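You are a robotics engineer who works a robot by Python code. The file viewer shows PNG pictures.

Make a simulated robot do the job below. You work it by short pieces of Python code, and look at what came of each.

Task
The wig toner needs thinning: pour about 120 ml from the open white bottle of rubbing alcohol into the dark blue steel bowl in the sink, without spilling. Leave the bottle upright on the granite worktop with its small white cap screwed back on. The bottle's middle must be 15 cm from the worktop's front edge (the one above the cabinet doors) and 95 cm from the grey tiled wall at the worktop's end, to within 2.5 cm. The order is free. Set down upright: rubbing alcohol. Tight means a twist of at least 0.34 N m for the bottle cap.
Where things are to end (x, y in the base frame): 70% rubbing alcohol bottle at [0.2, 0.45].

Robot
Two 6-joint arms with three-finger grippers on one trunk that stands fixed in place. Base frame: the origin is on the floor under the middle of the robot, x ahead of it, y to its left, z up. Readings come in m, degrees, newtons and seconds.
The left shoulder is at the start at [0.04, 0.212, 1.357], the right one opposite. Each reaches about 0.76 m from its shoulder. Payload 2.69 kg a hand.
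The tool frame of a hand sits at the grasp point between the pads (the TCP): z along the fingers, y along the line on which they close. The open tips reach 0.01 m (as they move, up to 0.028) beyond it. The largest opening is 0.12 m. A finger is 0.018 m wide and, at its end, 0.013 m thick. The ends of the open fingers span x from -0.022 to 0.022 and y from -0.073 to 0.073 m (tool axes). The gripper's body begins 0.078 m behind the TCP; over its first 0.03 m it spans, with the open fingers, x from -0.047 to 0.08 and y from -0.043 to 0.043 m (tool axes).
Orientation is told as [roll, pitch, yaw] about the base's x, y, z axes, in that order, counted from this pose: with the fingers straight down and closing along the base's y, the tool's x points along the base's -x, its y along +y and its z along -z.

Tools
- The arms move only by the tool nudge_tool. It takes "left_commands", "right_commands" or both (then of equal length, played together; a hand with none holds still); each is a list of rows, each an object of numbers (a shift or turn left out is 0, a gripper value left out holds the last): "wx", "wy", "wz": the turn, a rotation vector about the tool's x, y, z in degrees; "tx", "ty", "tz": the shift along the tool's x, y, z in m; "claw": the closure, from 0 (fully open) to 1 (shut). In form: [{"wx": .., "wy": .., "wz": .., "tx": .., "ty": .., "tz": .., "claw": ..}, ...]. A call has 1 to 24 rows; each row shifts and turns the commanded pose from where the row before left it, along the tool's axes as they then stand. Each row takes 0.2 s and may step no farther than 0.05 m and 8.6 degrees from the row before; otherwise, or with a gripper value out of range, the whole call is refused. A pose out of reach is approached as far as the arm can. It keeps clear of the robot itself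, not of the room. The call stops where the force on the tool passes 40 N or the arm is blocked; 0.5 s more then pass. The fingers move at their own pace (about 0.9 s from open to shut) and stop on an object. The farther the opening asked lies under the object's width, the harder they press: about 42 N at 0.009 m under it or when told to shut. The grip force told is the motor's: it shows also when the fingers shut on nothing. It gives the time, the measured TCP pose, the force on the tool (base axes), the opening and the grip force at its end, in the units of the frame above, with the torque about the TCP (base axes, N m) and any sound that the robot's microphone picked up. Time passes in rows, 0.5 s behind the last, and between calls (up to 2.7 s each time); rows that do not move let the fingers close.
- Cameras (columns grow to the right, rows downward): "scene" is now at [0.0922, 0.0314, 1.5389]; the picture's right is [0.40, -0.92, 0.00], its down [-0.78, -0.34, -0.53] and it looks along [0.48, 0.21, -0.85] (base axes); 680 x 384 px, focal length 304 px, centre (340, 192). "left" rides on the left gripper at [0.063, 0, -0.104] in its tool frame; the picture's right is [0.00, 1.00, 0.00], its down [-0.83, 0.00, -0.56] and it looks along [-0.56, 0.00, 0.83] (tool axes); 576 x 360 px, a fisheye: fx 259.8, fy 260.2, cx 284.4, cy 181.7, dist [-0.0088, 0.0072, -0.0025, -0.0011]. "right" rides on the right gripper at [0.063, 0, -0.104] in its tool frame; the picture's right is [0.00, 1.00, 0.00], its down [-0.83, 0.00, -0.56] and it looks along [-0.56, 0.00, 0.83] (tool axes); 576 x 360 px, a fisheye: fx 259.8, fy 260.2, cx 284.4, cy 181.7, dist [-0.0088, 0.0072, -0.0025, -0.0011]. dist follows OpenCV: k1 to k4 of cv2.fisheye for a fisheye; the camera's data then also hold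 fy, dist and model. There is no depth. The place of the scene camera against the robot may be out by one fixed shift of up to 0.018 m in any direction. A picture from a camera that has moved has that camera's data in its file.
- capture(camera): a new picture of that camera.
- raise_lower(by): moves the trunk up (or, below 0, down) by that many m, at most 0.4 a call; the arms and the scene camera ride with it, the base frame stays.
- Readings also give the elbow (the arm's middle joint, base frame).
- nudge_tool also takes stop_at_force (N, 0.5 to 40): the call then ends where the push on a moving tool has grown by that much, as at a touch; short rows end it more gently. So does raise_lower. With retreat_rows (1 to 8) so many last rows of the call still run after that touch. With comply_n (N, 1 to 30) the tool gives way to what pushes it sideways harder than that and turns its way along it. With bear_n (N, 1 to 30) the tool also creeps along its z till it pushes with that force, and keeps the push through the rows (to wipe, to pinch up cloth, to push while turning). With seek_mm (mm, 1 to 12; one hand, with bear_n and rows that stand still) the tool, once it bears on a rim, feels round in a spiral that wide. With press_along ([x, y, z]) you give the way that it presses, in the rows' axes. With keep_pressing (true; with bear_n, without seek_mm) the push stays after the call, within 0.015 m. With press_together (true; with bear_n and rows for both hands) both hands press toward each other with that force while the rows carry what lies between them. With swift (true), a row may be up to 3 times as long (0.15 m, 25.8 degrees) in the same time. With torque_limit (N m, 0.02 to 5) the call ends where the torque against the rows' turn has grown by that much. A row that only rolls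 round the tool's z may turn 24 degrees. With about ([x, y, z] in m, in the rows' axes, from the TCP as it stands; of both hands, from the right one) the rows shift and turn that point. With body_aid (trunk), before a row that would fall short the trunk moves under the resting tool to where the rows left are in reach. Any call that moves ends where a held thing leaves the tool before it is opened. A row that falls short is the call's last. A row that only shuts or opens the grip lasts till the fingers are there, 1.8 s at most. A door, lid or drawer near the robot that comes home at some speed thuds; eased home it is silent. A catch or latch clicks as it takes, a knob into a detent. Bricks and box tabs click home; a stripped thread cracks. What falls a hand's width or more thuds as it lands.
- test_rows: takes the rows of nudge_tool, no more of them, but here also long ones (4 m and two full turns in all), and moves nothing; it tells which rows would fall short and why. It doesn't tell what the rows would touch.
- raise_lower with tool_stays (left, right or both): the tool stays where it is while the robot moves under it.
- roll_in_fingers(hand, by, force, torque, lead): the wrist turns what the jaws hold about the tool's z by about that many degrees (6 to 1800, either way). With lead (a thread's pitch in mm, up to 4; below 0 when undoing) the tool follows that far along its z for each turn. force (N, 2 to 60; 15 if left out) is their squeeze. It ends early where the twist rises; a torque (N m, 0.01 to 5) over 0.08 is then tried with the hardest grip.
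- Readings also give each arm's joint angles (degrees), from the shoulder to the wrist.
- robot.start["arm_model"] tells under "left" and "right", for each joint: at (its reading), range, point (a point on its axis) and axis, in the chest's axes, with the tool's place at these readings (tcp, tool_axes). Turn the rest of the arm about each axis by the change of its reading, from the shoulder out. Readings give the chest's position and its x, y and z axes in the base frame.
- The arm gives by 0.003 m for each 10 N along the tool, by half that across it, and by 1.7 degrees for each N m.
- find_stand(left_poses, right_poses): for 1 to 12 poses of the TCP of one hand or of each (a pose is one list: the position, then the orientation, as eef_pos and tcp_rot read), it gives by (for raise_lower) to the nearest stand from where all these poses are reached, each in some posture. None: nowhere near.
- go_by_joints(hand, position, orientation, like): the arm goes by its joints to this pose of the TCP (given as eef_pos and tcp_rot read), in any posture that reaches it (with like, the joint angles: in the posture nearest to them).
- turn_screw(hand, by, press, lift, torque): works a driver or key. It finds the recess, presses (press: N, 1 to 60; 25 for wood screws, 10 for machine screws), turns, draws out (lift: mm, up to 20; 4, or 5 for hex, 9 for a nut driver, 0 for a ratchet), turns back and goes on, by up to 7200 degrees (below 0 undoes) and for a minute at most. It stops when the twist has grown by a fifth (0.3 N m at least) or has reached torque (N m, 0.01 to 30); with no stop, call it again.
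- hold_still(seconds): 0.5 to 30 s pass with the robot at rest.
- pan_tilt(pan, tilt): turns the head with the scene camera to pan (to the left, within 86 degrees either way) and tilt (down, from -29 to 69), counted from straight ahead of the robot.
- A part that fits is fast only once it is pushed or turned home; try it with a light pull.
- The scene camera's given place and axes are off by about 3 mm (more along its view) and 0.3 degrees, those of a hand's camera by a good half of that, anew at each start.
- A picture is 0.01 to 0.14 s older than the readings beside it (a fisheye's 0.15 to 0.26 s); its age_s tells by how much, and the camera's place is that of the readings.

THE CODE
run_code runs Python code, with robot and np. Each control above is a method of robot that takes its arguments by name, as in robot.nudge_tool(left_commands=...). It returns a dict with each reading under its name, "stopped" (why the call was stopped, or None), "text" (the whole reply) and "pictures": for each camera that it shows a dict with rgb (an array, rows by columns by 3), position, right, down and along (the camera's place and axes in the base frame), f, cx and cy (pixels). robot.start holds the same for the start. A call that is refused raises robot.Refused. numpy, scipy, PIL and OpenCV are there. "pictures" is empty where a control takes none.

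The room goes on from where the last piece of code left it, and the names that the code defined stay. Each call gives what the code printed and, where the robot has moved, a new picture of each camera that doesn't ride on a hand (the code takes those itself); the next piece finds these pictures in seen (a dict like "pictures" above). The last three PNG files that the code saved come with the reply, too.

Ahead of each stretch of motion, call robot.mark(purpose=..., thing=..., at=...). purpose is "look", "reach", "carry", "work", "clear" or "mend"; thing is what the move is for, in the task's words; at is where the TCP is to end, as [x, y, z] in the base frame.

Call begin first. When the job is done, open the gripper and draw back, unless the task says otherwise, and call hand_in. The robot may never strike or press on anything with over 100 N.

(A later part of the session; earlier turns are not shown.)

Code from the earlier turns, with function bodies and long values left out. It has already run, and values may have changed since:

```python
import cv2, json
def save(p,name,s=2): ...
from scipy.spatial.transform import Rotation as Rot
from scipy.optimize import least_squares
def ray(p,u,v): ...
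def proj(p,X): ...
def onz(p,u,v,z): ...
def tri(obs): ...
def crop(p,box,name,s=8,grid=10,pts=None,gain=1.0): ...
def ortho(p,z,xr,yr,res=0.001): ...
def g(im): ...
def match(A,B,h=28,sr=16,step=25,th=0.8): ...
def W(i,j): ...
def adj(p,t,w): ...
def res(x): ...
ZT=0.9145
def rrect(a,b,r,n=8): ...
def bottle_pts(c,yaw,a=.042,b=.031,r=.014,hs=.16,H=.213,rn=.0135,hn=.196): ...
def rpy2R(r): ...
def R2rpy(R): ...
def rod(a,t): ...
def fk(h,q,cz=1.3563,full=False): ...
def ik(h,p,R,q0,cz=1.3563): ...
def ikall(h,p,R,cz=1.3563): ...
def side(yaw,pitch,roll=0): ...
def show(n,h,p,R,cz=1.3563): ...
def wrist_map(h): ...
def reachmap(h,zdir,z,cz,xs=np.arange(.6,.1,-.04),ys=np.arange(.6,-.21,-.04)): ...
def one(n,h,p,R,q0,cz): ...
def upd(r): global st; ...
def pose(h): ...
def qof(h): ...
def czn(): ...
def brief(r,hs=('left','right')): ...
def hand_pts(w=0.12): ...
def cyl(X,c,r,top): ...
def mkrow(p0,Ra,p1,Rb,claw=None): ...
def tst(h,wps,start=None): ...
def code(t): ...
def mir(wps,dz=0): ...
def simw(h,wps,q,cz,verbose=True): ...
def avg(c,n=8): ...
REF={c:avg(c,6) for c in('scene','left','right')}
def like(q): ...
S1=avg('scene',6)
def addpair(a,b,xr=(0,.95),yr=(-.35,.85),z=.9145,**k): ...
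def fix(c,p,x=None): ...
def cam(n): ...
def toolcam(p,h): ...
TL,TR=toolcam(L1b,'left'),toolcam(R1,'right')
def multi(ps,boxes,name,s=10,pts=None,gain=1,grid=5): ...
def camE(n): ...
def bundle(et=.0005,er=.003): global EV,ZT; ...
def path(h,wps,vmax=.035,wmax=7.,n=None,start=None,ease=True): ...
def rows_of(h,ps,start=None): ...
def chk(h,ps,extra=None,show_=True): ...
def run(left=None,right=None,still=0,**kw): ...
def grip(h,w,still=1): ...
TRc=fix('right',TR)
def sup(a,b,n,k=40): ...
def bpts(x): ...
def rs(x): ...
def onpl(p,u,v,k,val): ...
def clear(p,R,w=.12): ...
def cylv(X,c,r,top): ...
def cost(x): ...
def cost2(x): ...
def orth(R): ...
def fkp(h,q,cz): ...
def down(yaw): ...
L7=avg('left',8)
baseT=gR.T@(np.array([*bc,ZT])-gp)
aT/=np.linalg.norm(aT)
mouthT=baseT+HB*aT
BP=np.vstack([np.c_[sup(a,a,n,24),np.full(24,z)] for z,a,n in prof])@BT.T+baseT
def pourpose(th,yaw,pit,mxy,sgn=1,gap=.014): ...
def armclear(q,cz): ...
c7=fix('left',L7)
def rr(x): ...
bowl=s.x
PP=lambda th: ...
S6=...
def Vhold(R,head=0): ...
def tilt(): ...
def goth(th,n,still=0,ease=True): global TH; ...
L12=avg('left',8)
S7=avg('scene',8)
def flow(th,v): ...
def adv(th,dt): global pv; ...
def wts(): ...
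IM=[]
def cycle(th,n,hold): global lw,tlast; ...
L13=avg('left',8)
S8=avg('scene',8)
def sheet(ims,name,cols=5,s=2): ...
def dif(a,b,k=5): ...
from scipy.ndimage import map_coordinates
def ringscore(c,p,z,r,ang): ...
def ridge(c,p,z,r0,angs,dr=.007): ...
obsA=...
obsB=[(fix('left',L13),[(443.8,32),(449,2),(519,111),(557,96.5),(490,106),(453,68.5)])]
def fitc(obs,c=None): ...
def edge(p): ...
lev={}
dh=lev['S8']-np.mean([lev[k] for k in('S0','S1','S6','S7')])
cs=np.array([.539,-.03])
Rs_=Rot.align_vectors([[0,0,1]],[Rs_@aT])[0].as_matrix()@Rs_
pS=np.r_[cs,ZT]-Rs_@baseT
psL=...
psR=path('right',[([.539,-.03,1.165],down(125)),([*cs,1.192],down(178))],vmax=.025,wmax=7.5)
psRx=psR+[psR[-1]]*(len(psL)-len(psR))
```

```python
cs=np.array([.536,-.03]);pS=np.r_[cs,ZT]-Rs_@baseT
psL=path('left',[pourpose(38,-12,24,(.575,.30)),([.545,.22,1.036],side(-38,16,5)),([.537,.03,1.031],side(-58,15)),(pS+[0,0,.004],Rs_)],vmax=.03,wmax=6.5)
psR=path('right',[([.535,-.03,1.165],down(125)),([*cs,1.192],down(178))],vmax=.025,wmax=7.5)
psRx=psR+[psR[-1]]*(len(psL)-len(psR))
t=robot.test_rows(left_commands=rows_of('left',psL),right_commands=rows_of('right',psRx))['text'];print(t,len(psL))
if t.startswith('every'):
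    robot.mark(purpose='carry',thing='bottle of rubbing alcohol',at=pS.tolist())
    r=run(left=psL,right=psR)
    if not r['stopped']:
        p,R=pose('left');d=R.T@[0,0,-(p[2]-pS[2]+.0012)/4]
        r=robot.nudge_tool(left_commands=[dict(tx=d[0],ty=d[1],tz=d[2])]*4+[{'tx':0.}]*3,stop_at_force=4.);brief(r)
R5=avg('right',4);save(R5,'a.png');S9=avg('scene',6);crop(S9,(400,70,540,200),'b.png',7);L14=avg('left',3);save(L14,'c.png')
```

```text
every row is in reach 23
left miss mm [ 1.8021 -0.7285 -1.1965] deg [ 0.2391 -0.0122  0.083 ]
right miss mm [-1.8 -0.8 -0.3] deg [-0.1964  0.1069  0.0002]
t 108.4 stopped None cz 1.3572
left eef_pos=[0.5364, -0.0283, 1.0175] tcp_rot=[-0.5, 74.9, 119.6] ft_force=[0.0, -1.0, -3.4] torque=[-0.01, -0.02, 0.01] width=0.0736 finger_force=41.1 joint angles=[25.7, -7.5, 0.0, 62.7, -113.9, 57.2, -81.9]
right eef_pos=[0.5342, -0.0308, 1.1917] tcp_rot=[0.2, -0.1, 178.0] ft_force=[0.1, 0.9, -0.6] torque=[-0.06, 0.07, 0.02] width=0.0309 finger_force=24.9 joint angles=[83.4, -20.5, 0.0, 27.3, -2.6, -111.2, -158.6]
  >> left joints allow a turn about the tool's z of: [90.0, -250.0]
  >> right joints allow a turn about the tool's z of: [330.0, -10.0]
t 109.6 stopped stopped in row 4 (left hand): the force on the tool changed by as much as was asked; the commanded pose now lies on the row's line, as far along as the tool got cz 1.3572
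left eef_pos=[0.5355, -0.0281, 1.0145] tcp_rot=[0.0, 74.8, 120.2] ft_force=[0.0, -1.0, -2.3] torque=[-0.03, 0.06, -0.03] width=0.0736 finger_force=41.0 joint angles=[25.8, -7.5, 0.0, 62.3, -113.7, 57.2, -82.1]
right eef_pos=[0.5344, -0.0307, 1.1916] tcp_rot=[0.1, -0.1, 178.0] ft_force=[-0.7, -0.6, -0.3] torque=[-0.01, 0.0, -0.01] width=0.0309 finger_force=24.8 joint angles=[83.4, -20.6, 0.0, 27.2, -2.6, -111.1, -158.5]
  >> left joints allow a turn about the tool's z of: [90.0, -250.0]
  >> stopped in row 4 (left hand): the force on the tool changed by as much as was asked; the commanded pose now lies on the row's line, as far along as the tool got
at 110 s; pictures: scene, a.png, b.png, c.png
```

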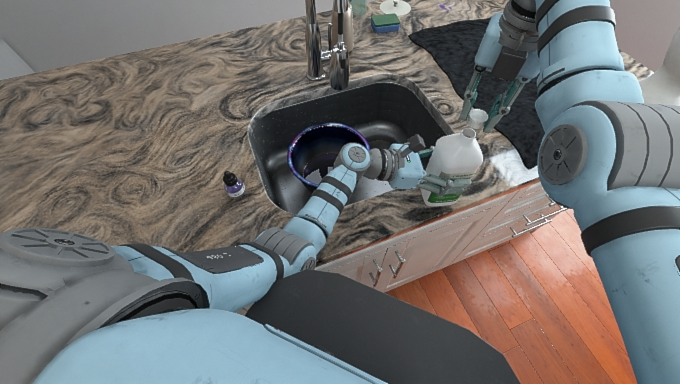

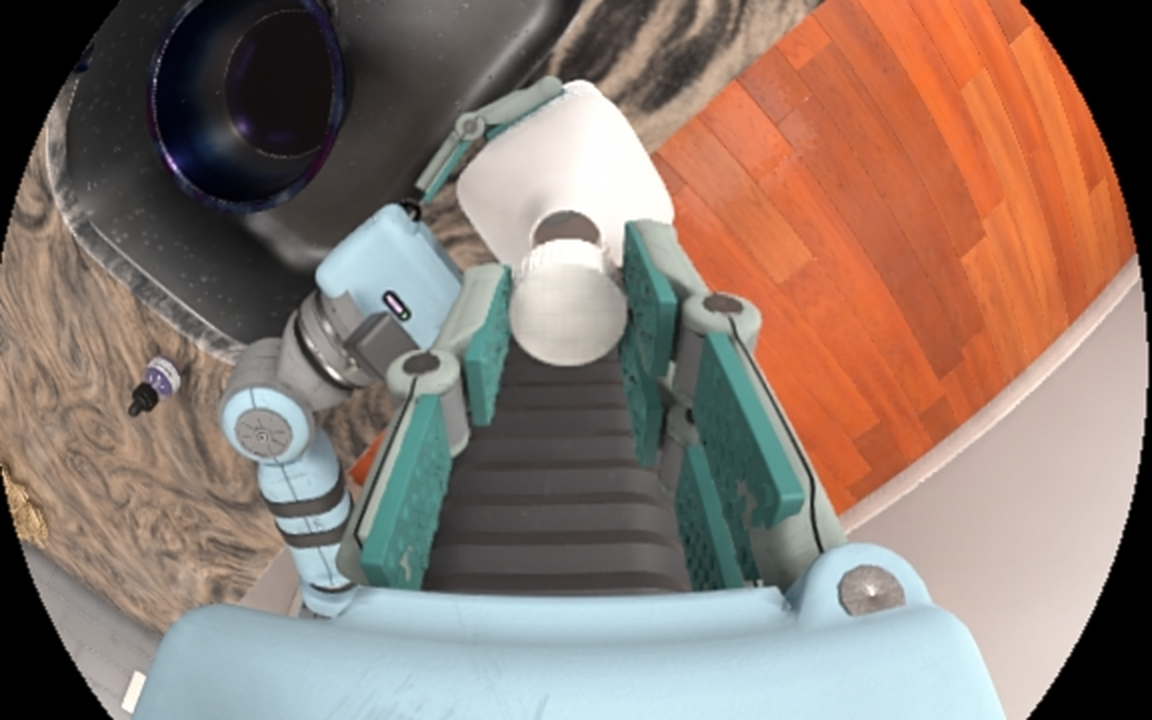

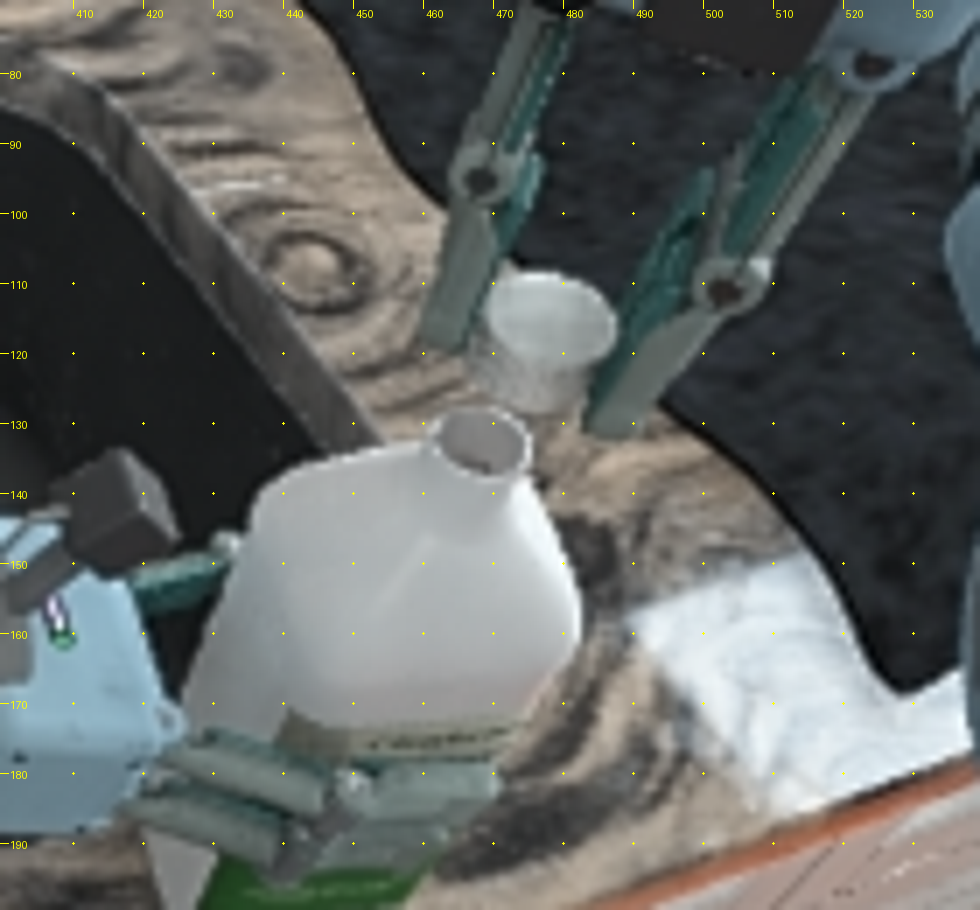

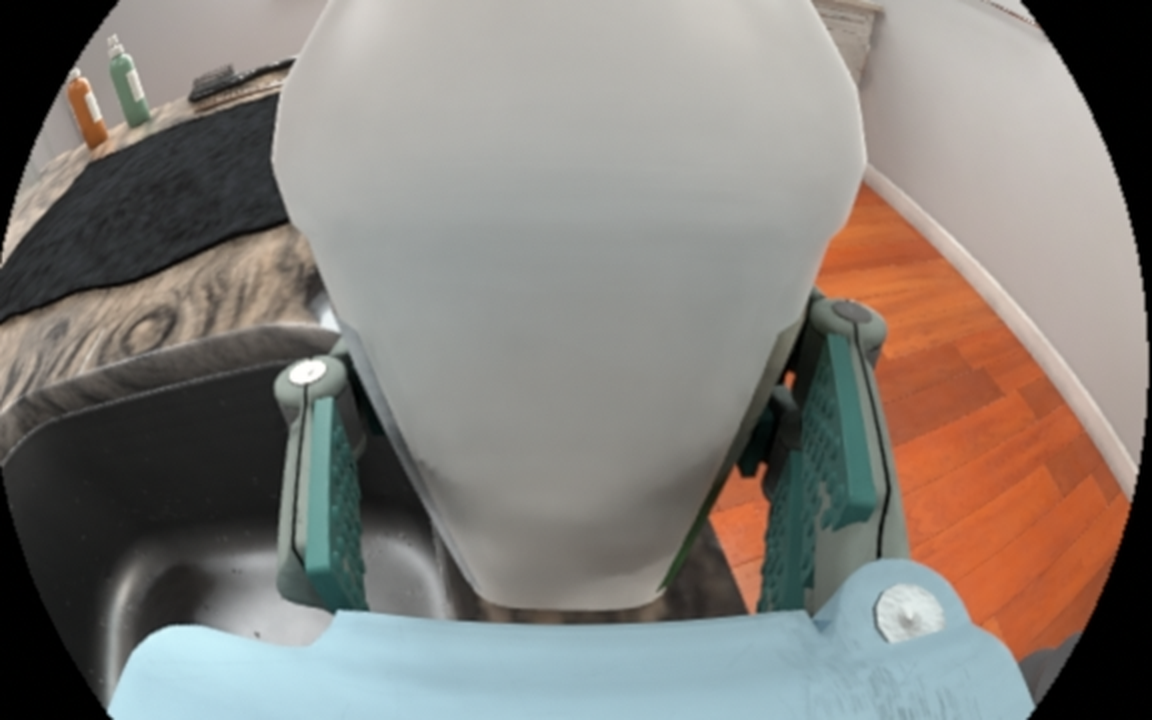

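```python
r=robot.hold_still(seconds=.5);brief(r)
R5=avg('right',6);S9=avg('scene',8)
cR=fix('right',R5);cS=adj(fix('scene',S9),EV['S0'][:3],EV['S0'][3:])
def circ(c,r,n=36): t=np.linspace(0,2*np.pi,n,endpoint=False);return np.c_[c[0]+r*np.cos(t),c[1]+r*np.sin(t),np.full(n,c[2])]
p,R=pose('left');m0=p+R@mouthT;print('mouth by left arm',m0)
p,R=pose('right');c0=p+R@onpl(TRc,283.5,156.3,2,.0178);print('cap top',c0,onpl(TRc,283.5,156.3,2,.0178))
pts=np.vstack([circ(m0,.0135),circ(c0,.0164)])
crop(R5,(245,90,325,190),'a.png',10,grid=5,pts=proj(cR,pts));crop(S9,(450,100,500,150),'b.png',20,grid=5,pts=proj(cS,pts))
```

```text
t 110.1 stopped None cz 1.3572
left eef_pos=[0.5355, -0.0278, 1.0145] tcp_rot=[-0.5, 74.9, 119.7] ft_force=[-0.6, 0.6, -3.3] mean force=[-0.19, 0.25, -3.28] torque=[0.05, 0.0, 0.04] width=0.0736 finger_force=41.0 joint angles=[25.8, -7.5, 0.0, 62.4, -113.8, 57.1, -82.1]
right eef_pos=[0.5342, -0.0305, 1.1918] tcp_rot=[0.2, -0.1, 178.0] ft_force=[0.1, -0.3, 0.3] mean force=[0.08, 0.33, 0.19] torque=[-0.02, 0.01, 0.02] width=0.0309 finger_force=24.8 joint angles=[83.4, -20.6, 0.0, 27.2, -2.6, -111.1, -158.5]
mouth by left arm [ 0.5369 -0.0307  1.1278]
cap top [ 0.5326 -0.0309  1.174 ] [-0.0015  0.0004  0.0178]
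at 110 s; pictures: scene, a.png, b.png
```

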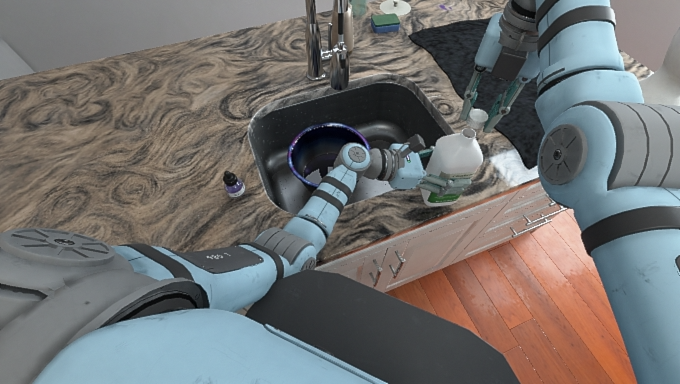

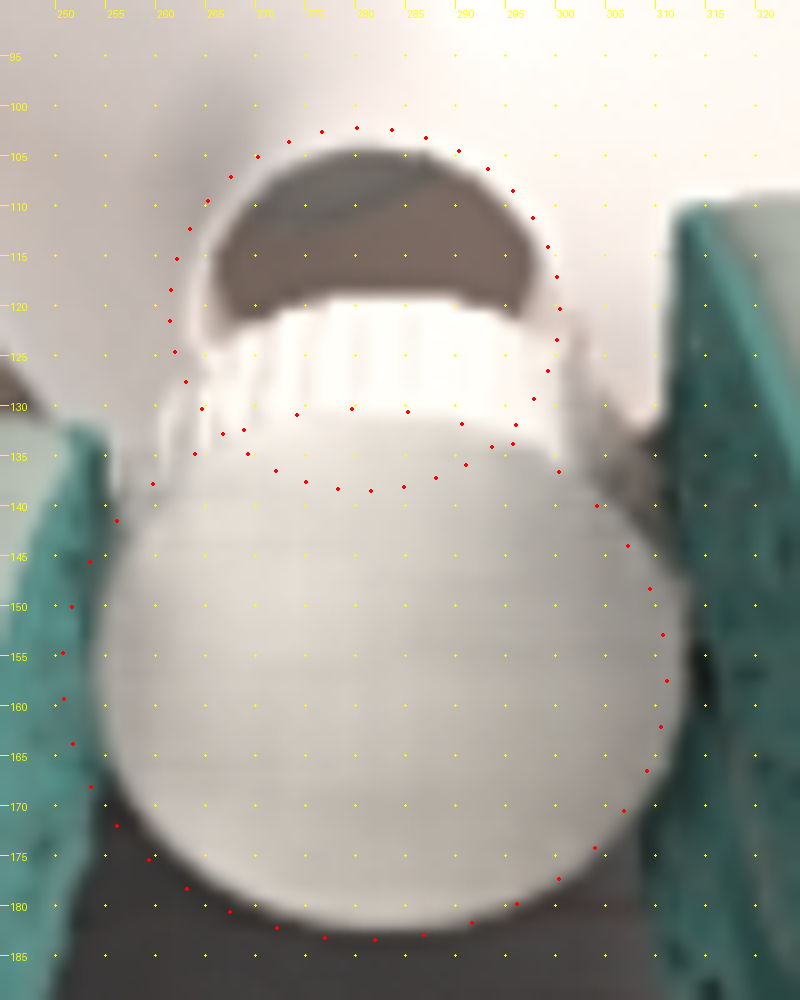

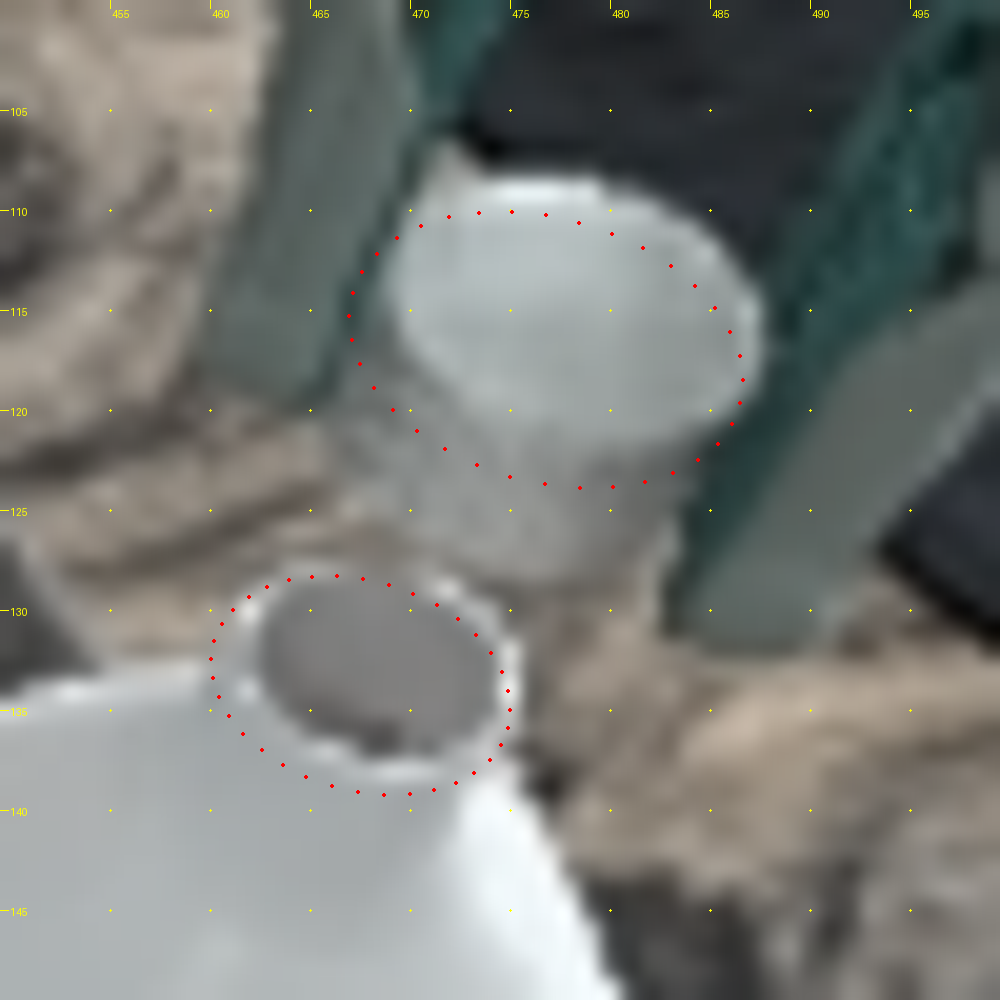

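```python
cT=tri([(cR,283.4,156.3),(cS,478.2,115.0)]);mT=tri([(cR,282,120.5),(cS,468.2,133.0)]);print(cT,mT,mT[0]-cT[0])
p,R=pose('right');print('cap in tool',R.T@(cT[0]-p))
print('same, right camera only',onz(cR,282,120.5,1.128)-onz(cR,283.4,156.3,1.1745))
print(toolcam(R5,'right')['position'],TR['position'])
```

```text
(array([ 0.5352, -0.0321,  1.1764]), [np.float64(0.00018275662265807298), np.float64(0.00018262924527673215)]) (array([ 0.5377, -0.0314,  1.1291]), [np.float64(5.802662933245788e-05), np.float64(5.715747997561466e-05)]) [ 0.0025  0.0008 -0.0473]
cap in tool [0.0011 0.0016 0.0154]
same, right camera only [ 0.0031  0.0009 -0.0465]
[ 0.0639  0.0009 -0.1039] [ 0.0627 -0.0006 -0.1036]
at 110 s; pictures: none, as the robot has not moved
```

```python
def shift(h,ds,still=0,**kw):
    R=pose(h)[1];rows=[]
    for d in ds: t=R.T@np.array(d,float);rows.append(dict(tx=float(t[0]),ty=float(t[1]),tz=float(t[2])))
    r=robot.nudge_tool(**{h+'_commands':rows+[{'tx':0.}]*still},**kw);brief(r);return r
robot.mark(purpose='carry',thing='small white cap',at=[.537,-.030,1.153])
r=shift('right',[(.0012,.0004,-.007),(.0015,.0004,-.011),(0,0,-.007),(0,0,-.004)],still=3)
R6=avg('right',6);S10=avg('scene',8)
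cR=fix('right',R6);cS=adj(fix('scene',S10),EV['S0'][:3],EV['S0'][3:])
cz_=cT[0][2]+pose('right')[0][2]-p[2]
pts=np.vstack([circ([*mT[0][:2],cz_],.016),circ([*mT[0][:2],cz_-.0148],.016)])
crop(R6,(220,20,350,190),'a.png',6,grid=10,pts=proj(cR,pts));crop(S10,(450,110,500,160),'b.png',20,grid=5,pts=proj(cS,pts))
```

```text
t 111.6 stopped None cz 1.3572
left eef_pos=[0.5355, -0.0278, 1.0145] tcp_rot=[-0.5, 74.9, 119.7] ft_force=[-0.9, 0.2, -4.2] mean force=[-0.41, 0.14, -3.44] torque=[0.01, 0.0, 0.01] width=0.0736 finger_force=41.6 joint angles=[25.8, -7.5, 0.0, 62.4, -113.7, 57.1, -82.2]
right eef_pos=[0.5381, -0.0303, 1.1636] tcp_rot=[0.2, -0.1, 178.0] ft_force=[0.0, 0.2, 0.4] mean force=[0.0, -0.23, 0.0] torque=[-0.04, 0.0, 0.0] width=0.0309 finger_force=24.3 joint angles=[80.9, -20.6, 0.0, 25.2, -3.4, -106.8, -158.7]
  >> right joints allow a turn about the tool's z of: [330.0, -10.0]
at 112 s; pictures: scene, a.png, b.png
```

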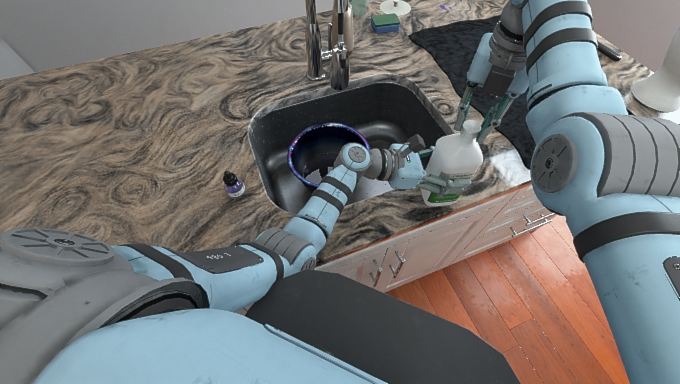

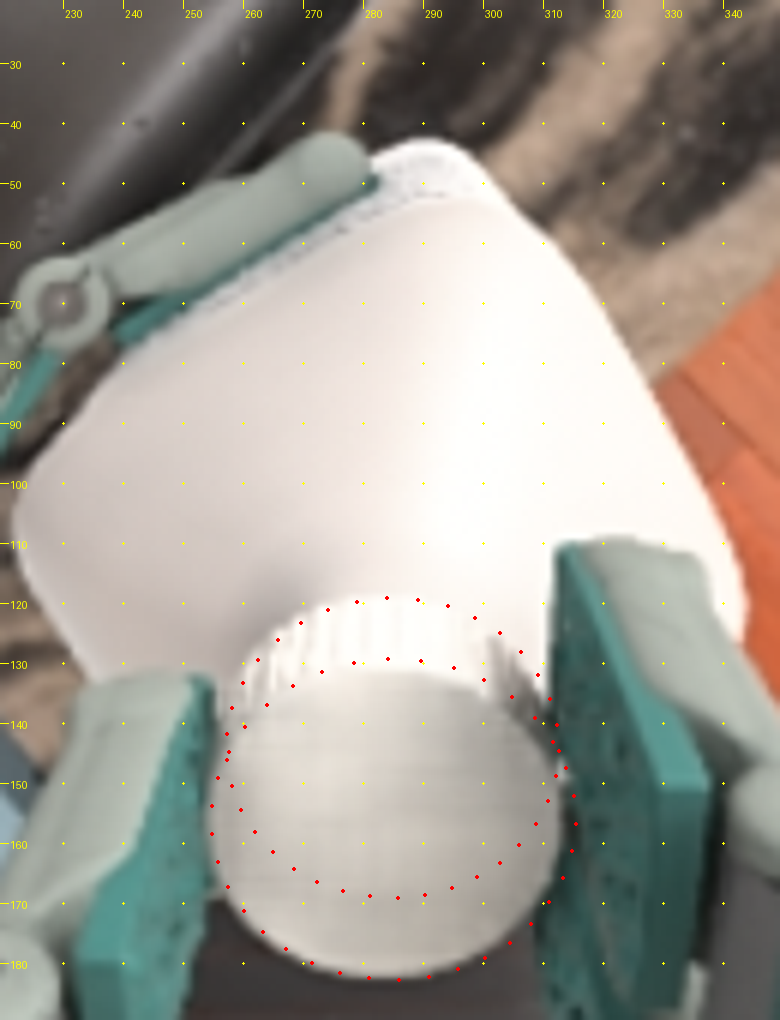

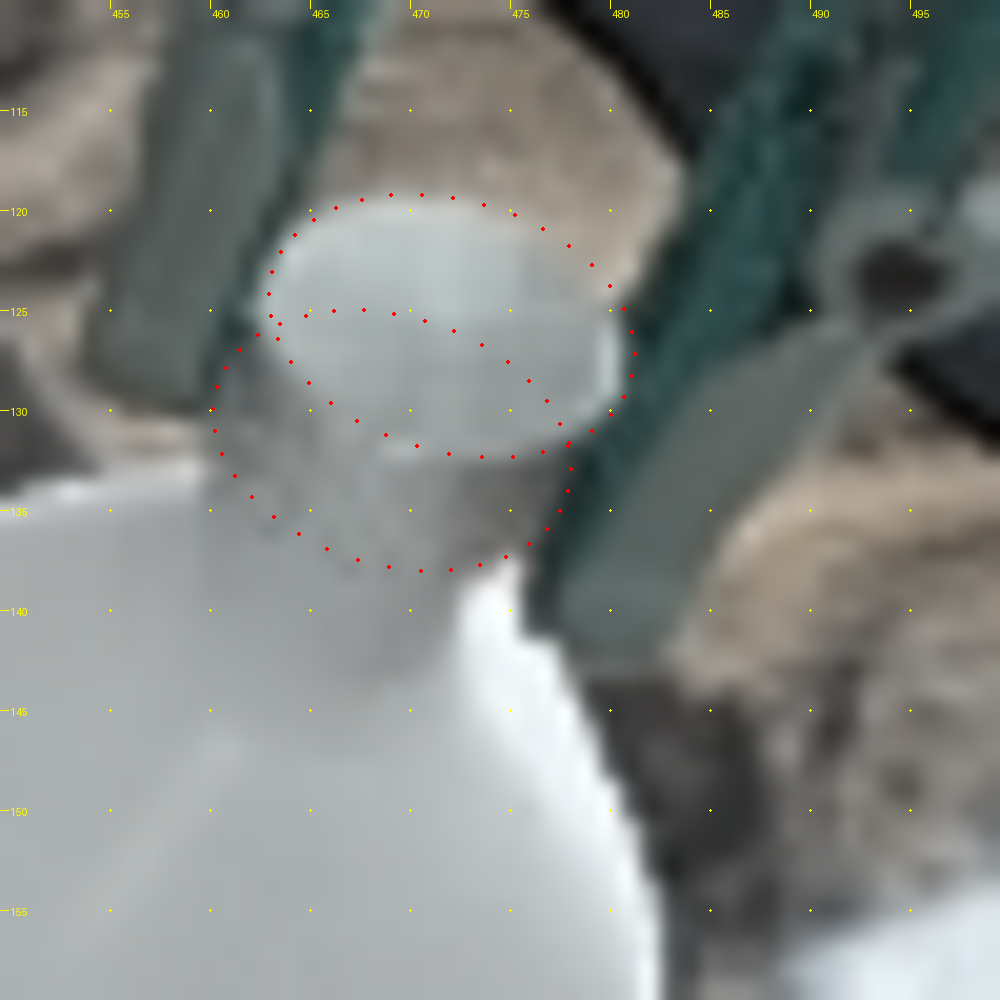

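```python
r=shift('right',[(0,0,-.002)]*4+[(0,0,-.0012)]*7,stop_at_force=4.)
S11=avg('scene',6);crop(S11,(450,110,500,160),'b.png',20,grid=5);R7=avg('right',3);crop(R7,(220,20,350,190),'a.png',6)
```

```text
t 113.8 stopped stopped in row 8 (right hand): the force on the tool changed by as much as was asked; the commanded pose now lies on the row's line, as far along as the tool got cz 1.3572
left eef_pos=[0.5357, -0.0281, 1.0147] tcp_rot=[-0.6, 74.8, 119.5] ft_force=[-0.1, 0.5, -3.0] torque=[0.02, 0.03, 0.02] width=0.0736 finger_force=40.8 joint angles=[25.8, -7.6, 0.0, 62.4, -113.8, 57.1, -82.1]
right eef_pos=[0.5397, -0.031, 1.1528] tcp_rot=[0.1, -0.1, 178.0] ft_force=[0.0, 1.0, -0.1] torque=[0.02, 0.0, 0.0] width=0.0309 finger_force=25.0 joint angles=[78.9, -20.5, 0.0, 27.2, -4.0, -106.8, -159.0]
  >> right joints allow a turn about the tool's z of: [330.0, -10.0]
  >> stopped in row 8 (right hand): the force on the tool changed by as much as was asked; the commanded pose now lies on the row's line, as far along as the tool got
at 115 s; pictures: scene, b.png, a.png
```

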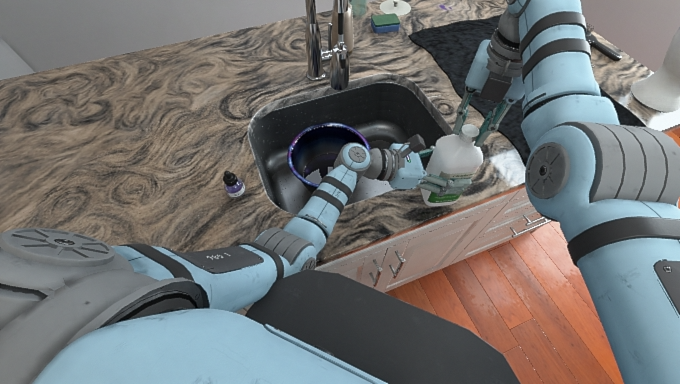

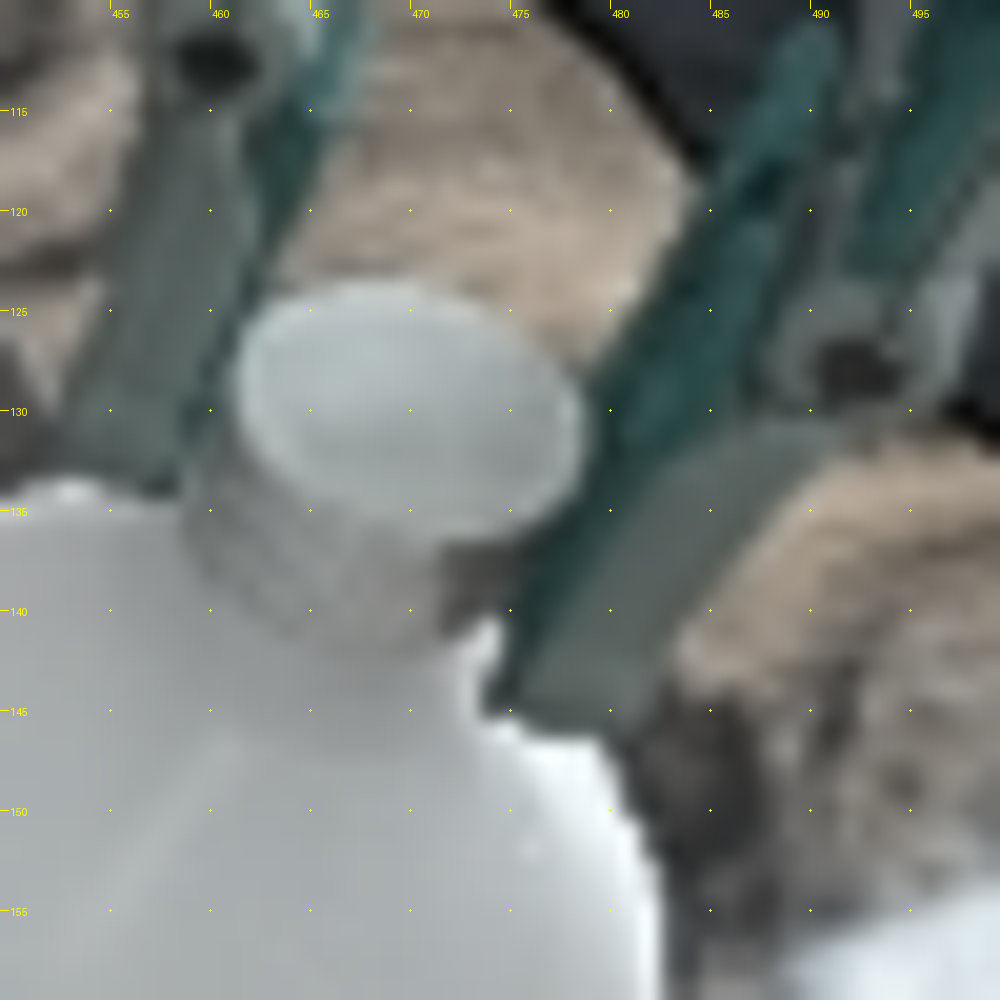

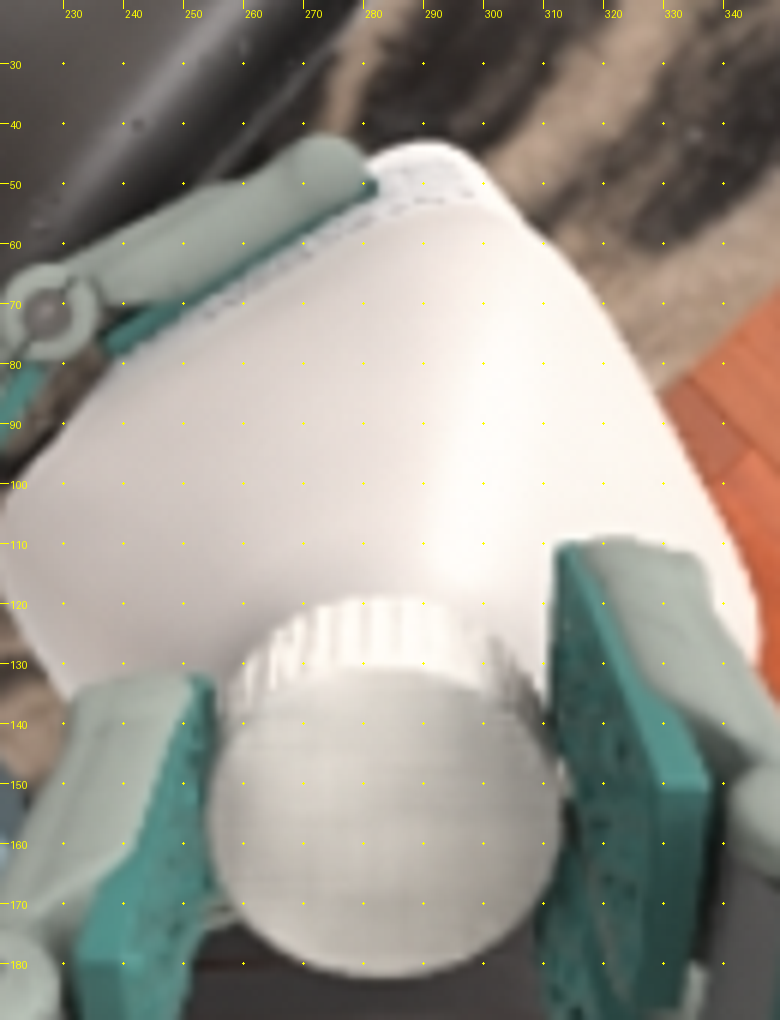

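```python
robot.mark(purpose='work',thing='screw the small white cap on',at=[.538,-.031,1.149])
r=robot.nudge_tool(right_commands=[{'tx':0.}]+[{'wz':10.}]+[{'wz':16.}]*14+[{'wz':11.}]*8,bear_n=4.,torque_limit=.2);brief(r)
S12=avg('scene',4);crop(S12,(440,100,510,170),'b.png',14,grid=5);R8=avg('right',3);save(R8,'a.png')
```

```text
t 120.7 stopped None cz 1.3573
left eef_pos=[0.5352, -0.0281, 1.0145] tcp_rot=[-0.5, 74.8, 119.5] ft_force=[0.2, -1.4, -4.6] torque=[0.04, 0.04, -0.06] width=0.0736 finger_force=41.4 joint angles=[25.8, -7.5, 0.0, 62.3, -113.9, 57.2, -82.1]
right eef_pos=[0.5385, -0.0305, 1.1485] tcp_rot=[0.3, 0.1, -143.8] ft_force=[0.0, 0.8, 3.7] torque=[0.07, 0.0, 0.03] width=0.0309 finger_force=24.6 joint angles=[77.5, -20.7, 0.0, 29.0, -4.8, -107.1, 162.7]
  >> right joints allow a turn about the tool's z of: [10.0, -330.0]
at 121 s; pictures: scene, b.png, a.png
```

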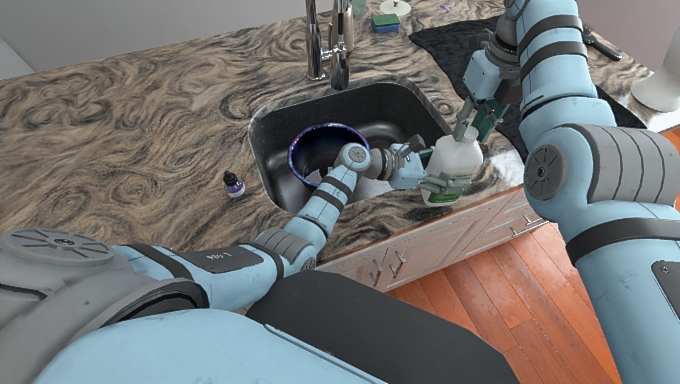

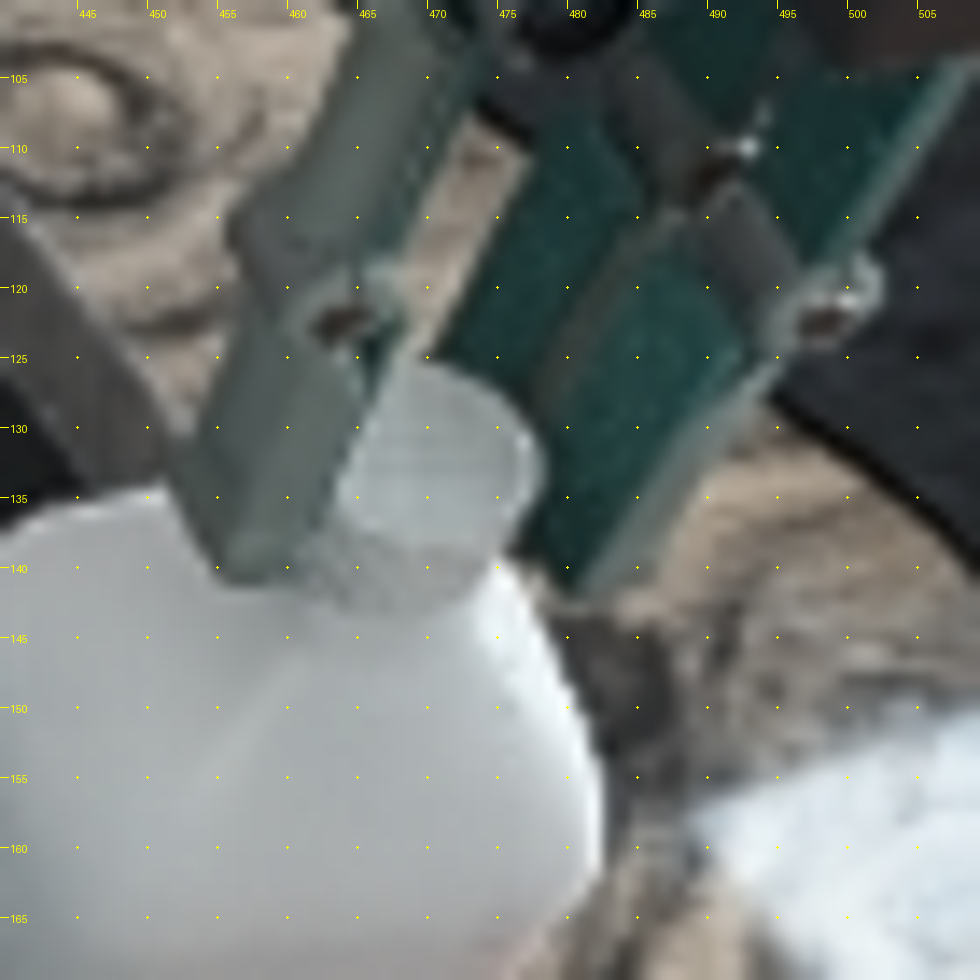

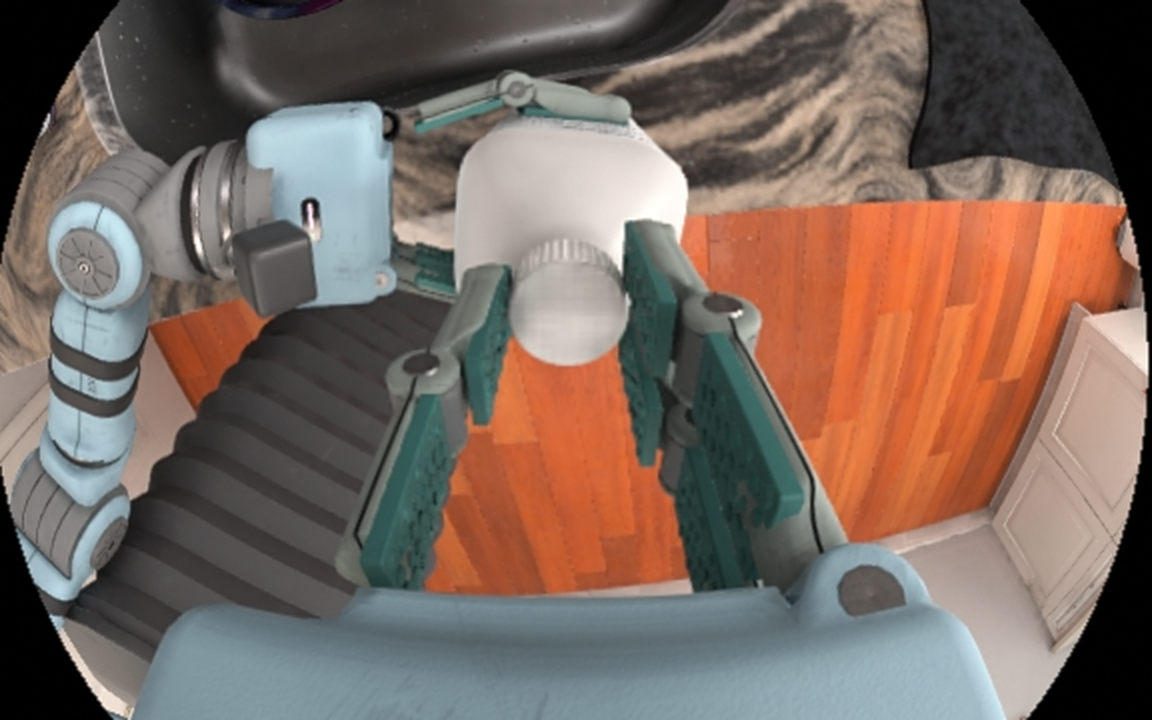

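```python
r=robot.nudge_tool(right_commands=[{'claw':1-.045/.12},{'wz':-12.,'tz':-.0004}]+[{'wz':-24.}]*9+[{'wz':-12.},{'claw':1-.0235/.12},{'tx':0.}]);brief(r)
if not r['stopped']:
    R9=avg('right',3)
    r=robot.nudge_tool(right_commands=[{'wz':10.}]*24,bear_n=4.,torque_limit=.18);brief(r)
    R10=avg('right',3);multi([R9,R10],[(235,100,335,200)]*2,'a.png',7,grid=10)
```

```text
t 125.0 stopped None cz 1.3572
left eef_pos=[0.5354, -0.0277, 1.0145] tcp_rot=[-0.5, 74.8, 119.7] ft_force=[-0.7, -0.2, -2.5] mean force=[-0.39, 0.55, -3.5] torque=[-0.05, 0.07, 0.01] width=0.0736 finger_force=40.9 joint angles=[25.8, -7.5, 0.0, 62.3, -113.7, 57.2, -82.1]
right eef_pos=[0.5386, -0.0316, 1.148] tcp_rot=[0.1, 0.2, 96.2] ft_force=[0.6, 0.9, 1.0] mean force=[0.47, -0.38, 1.19] torque=[-0.04, -0.06, 0.01] width=0.0309 finger_force=28.9 joint angles=[78.1, -20.6, 0.0, 27.7, -4.6, -106.6, -77.3]
  >> right joints allow a turn about the tool's z of: [250.0, -90.0]
t 126.3 stopped stopped in row 4 (right hand): the torque grew by the amount asked; the commanded pose is now the measured one cz 1.3572
left eef_pos=[0.5357, -0.0278, 1.0146] tcp_rot=[-0.8, 74.9, 119.4] ft_force=[-1.7, -0.8, -2.6] torque=[0.11, -0.14, 0.35] width=0.0736 finger_force=40.7 joint angles=[25.8, -7.5, 0.0, 62.3, -113.6, 57.0, -82.3]
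right eef_pos=[0.5382, -0.0314, 1.1478] tcp_rot=[-0.2, 0.4, 74.3] ft_force=[1.8, 1.0, 0.3] torque=[0.04, -0.14, -0.34] width=0.0309 finger_force=29.2 joint angles=[77.7, -20.7, 0.0, 28.4, -4.9, -106.9, -55.4]
  >> right joints allow a turn about the tool's z of: [220.0, -110.0]
  >> stopped in row 4 (right hand): the torque grew by the amount asked; the commanded pose is now the measured one
at 127 s; pictures: scene, a.png
```

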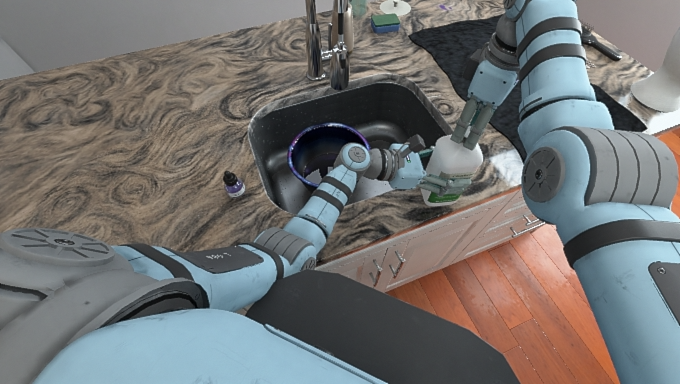

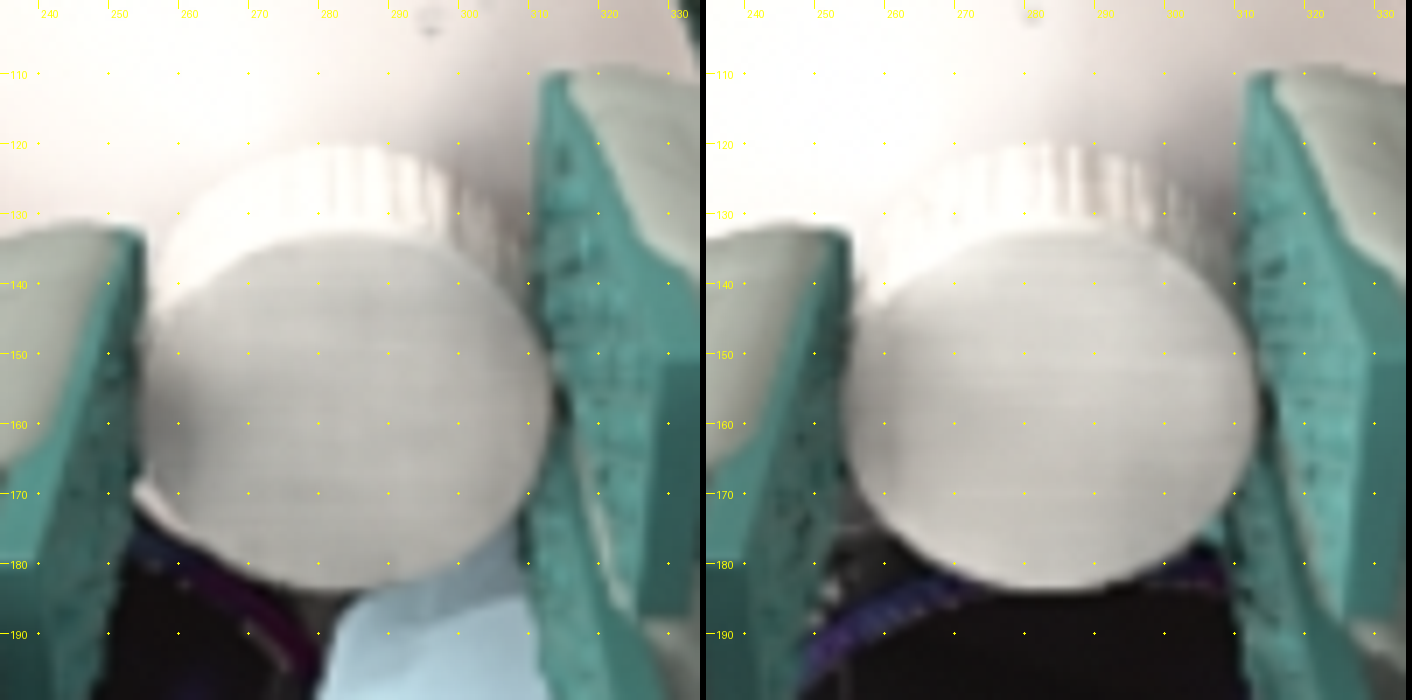

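```python
for i in range(3):
    r=robot.nudge_tool(right_commands=[{'wz':1.}]*3,torque_limit=.25);upd(r)
    print(r['time'],r['stopped'],r['right_tcp_rot'],r['right_torque'],r['left_torque'],r['right_ft_force'],r['right_width'],[l for l in r['text'].split('\n') if 'sound' in l.lower() or 'heard' in l.lower()])
    if r['stopped'] or min(abs(r['right_torque'][2]),abs(r['left_torque'][2]))>.44: break
r=robot.hold_still(seconds=.5);brief(r)
R11=avg('right',3);multi([R10,R11],[(235,100,335,200)]*2,'a.png',7,grid=10)
```

```text
128.2 stopped in row 3 (right hand): the torque grew by the amount asked; the commanded pose is now the measured one [0.0, 0.5, 72.7] [-0.02, 0.03, 0.09] [-0.03, -0.01, -0.06] [-0.1, -0.4, 0.2] 0.0309 []
t 128.8 stopped None cz 1.3572
left eef_pos=[0.536, -0.0283, 1.0158] tcp_rot=[-0.1, 74.9, 119.0] ft_force=[1.0, -0.3, -2.7] mean force=[-0.06, 0.18, -2.99] torque=[-0.04, 0.05, -0.11] width=0.0736 finger_force=41.4 joint angles=[26.5, -7.2, 0.0, 61.2, -112.9, 58.1, -83.0]
right eef_pos=[0.5376, -0.0312, 1.1481] tcp_rot=[0.0, 0.5, 72.8] ft_force=[0.2, -0.4, 0.2] mean force=[0.1, 0.28, 0.34] torque=[0.05, 0.02, 0.08] width=0.0309 finger_force=28.1 joint angles=[78.1, -20.7, 0.0, 27.7, -4.8, -106.8, -53.8]
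at 129 s; pictures: scene, a.png
```

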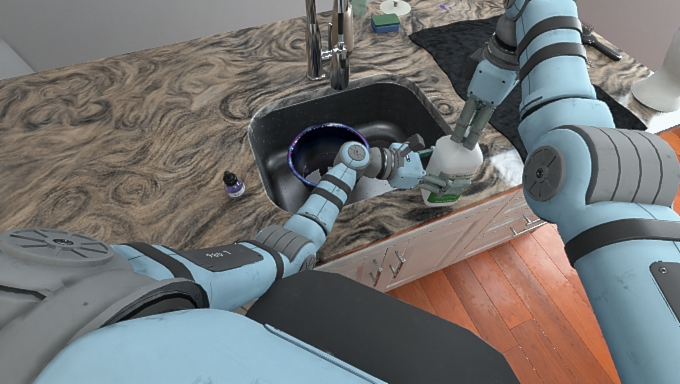

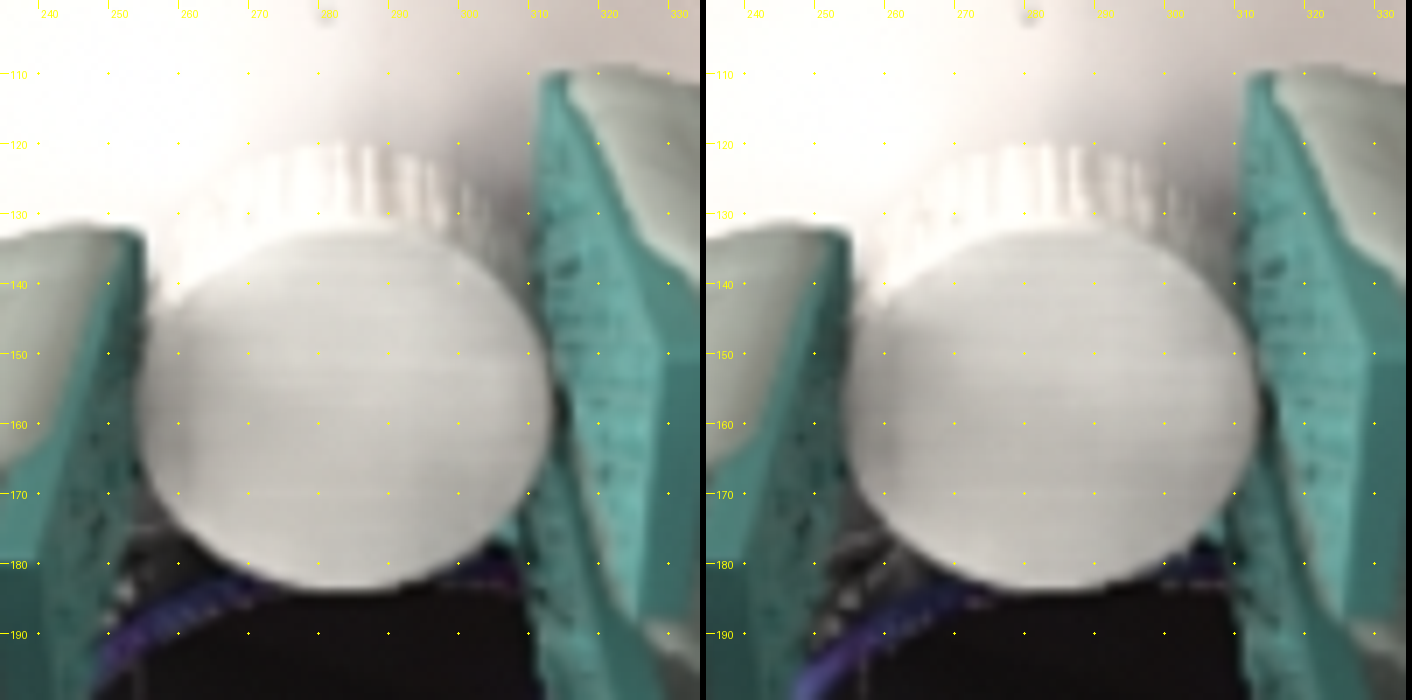

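```python
T=.09
for i in range(10):
    stp=1.2 if i==0 else float(np.clip((.5-T)/max((T-Tp)/stp,.03),.7,4))
    r=robot.nudge_tool(right_commands=[{'wz':stp/2}]*2);upd(r);Tp=T;T=(r['right_torque'][2]-r['left_torque'][2])/2
    print(r['time'],round(stp,1),r['stopped'],r['right_tcp_rot'],r['left_tcp_rot'],r['right_torque'],r['left_torque'],r['right_ft_force'],r['right_width'],[l for l in r['text'].split('\n') if not l.startswith(('left','right','time','trunk travel','chest','head pan'))])
    if r['stopped'] or T>.45 or T<Tp-.1: break
R11=avg('right',3);multi([R10,R11],[(235,100,335,200)]*2,'a.png',7,grid=10)
```

```text
129.5 1.2 None [0.3, 0.6, 72.2] [0.7, 75.0, 119.4] [0.01, 0.06, 0.24] [-0.02, 0.1, -0.29] [-0.6, -1.5, 1.8] 0.0309 []
130.3 1.6 None [-0.1, 0.5, 70.5] [0.4, 75.0, 119.0] [0.0, 0.11, 0.39] [-0.08, 0.01, -0.38] [-1.9, -0.9, 0.7] 0.0309 []
131.1 1.5 None [0.0, 0.3, 69.2] [0.5, 75.0, 119.1] [-0.03, 0.15, 0.41] [-0.09, 0.04, -0.4] [-1.6, -1.6, 1.0] 0.0309 []
131.9 3.2 None [0.4, 0.5, 66.1] [1.4, 75.0, 119.7] [0.06, 0.08, 0.47] [-0.15, 0.14, -0.49] [-1.3, -1.4, 2.0] 0.0309 []
at 132 s; pictures: scene, a.png
```

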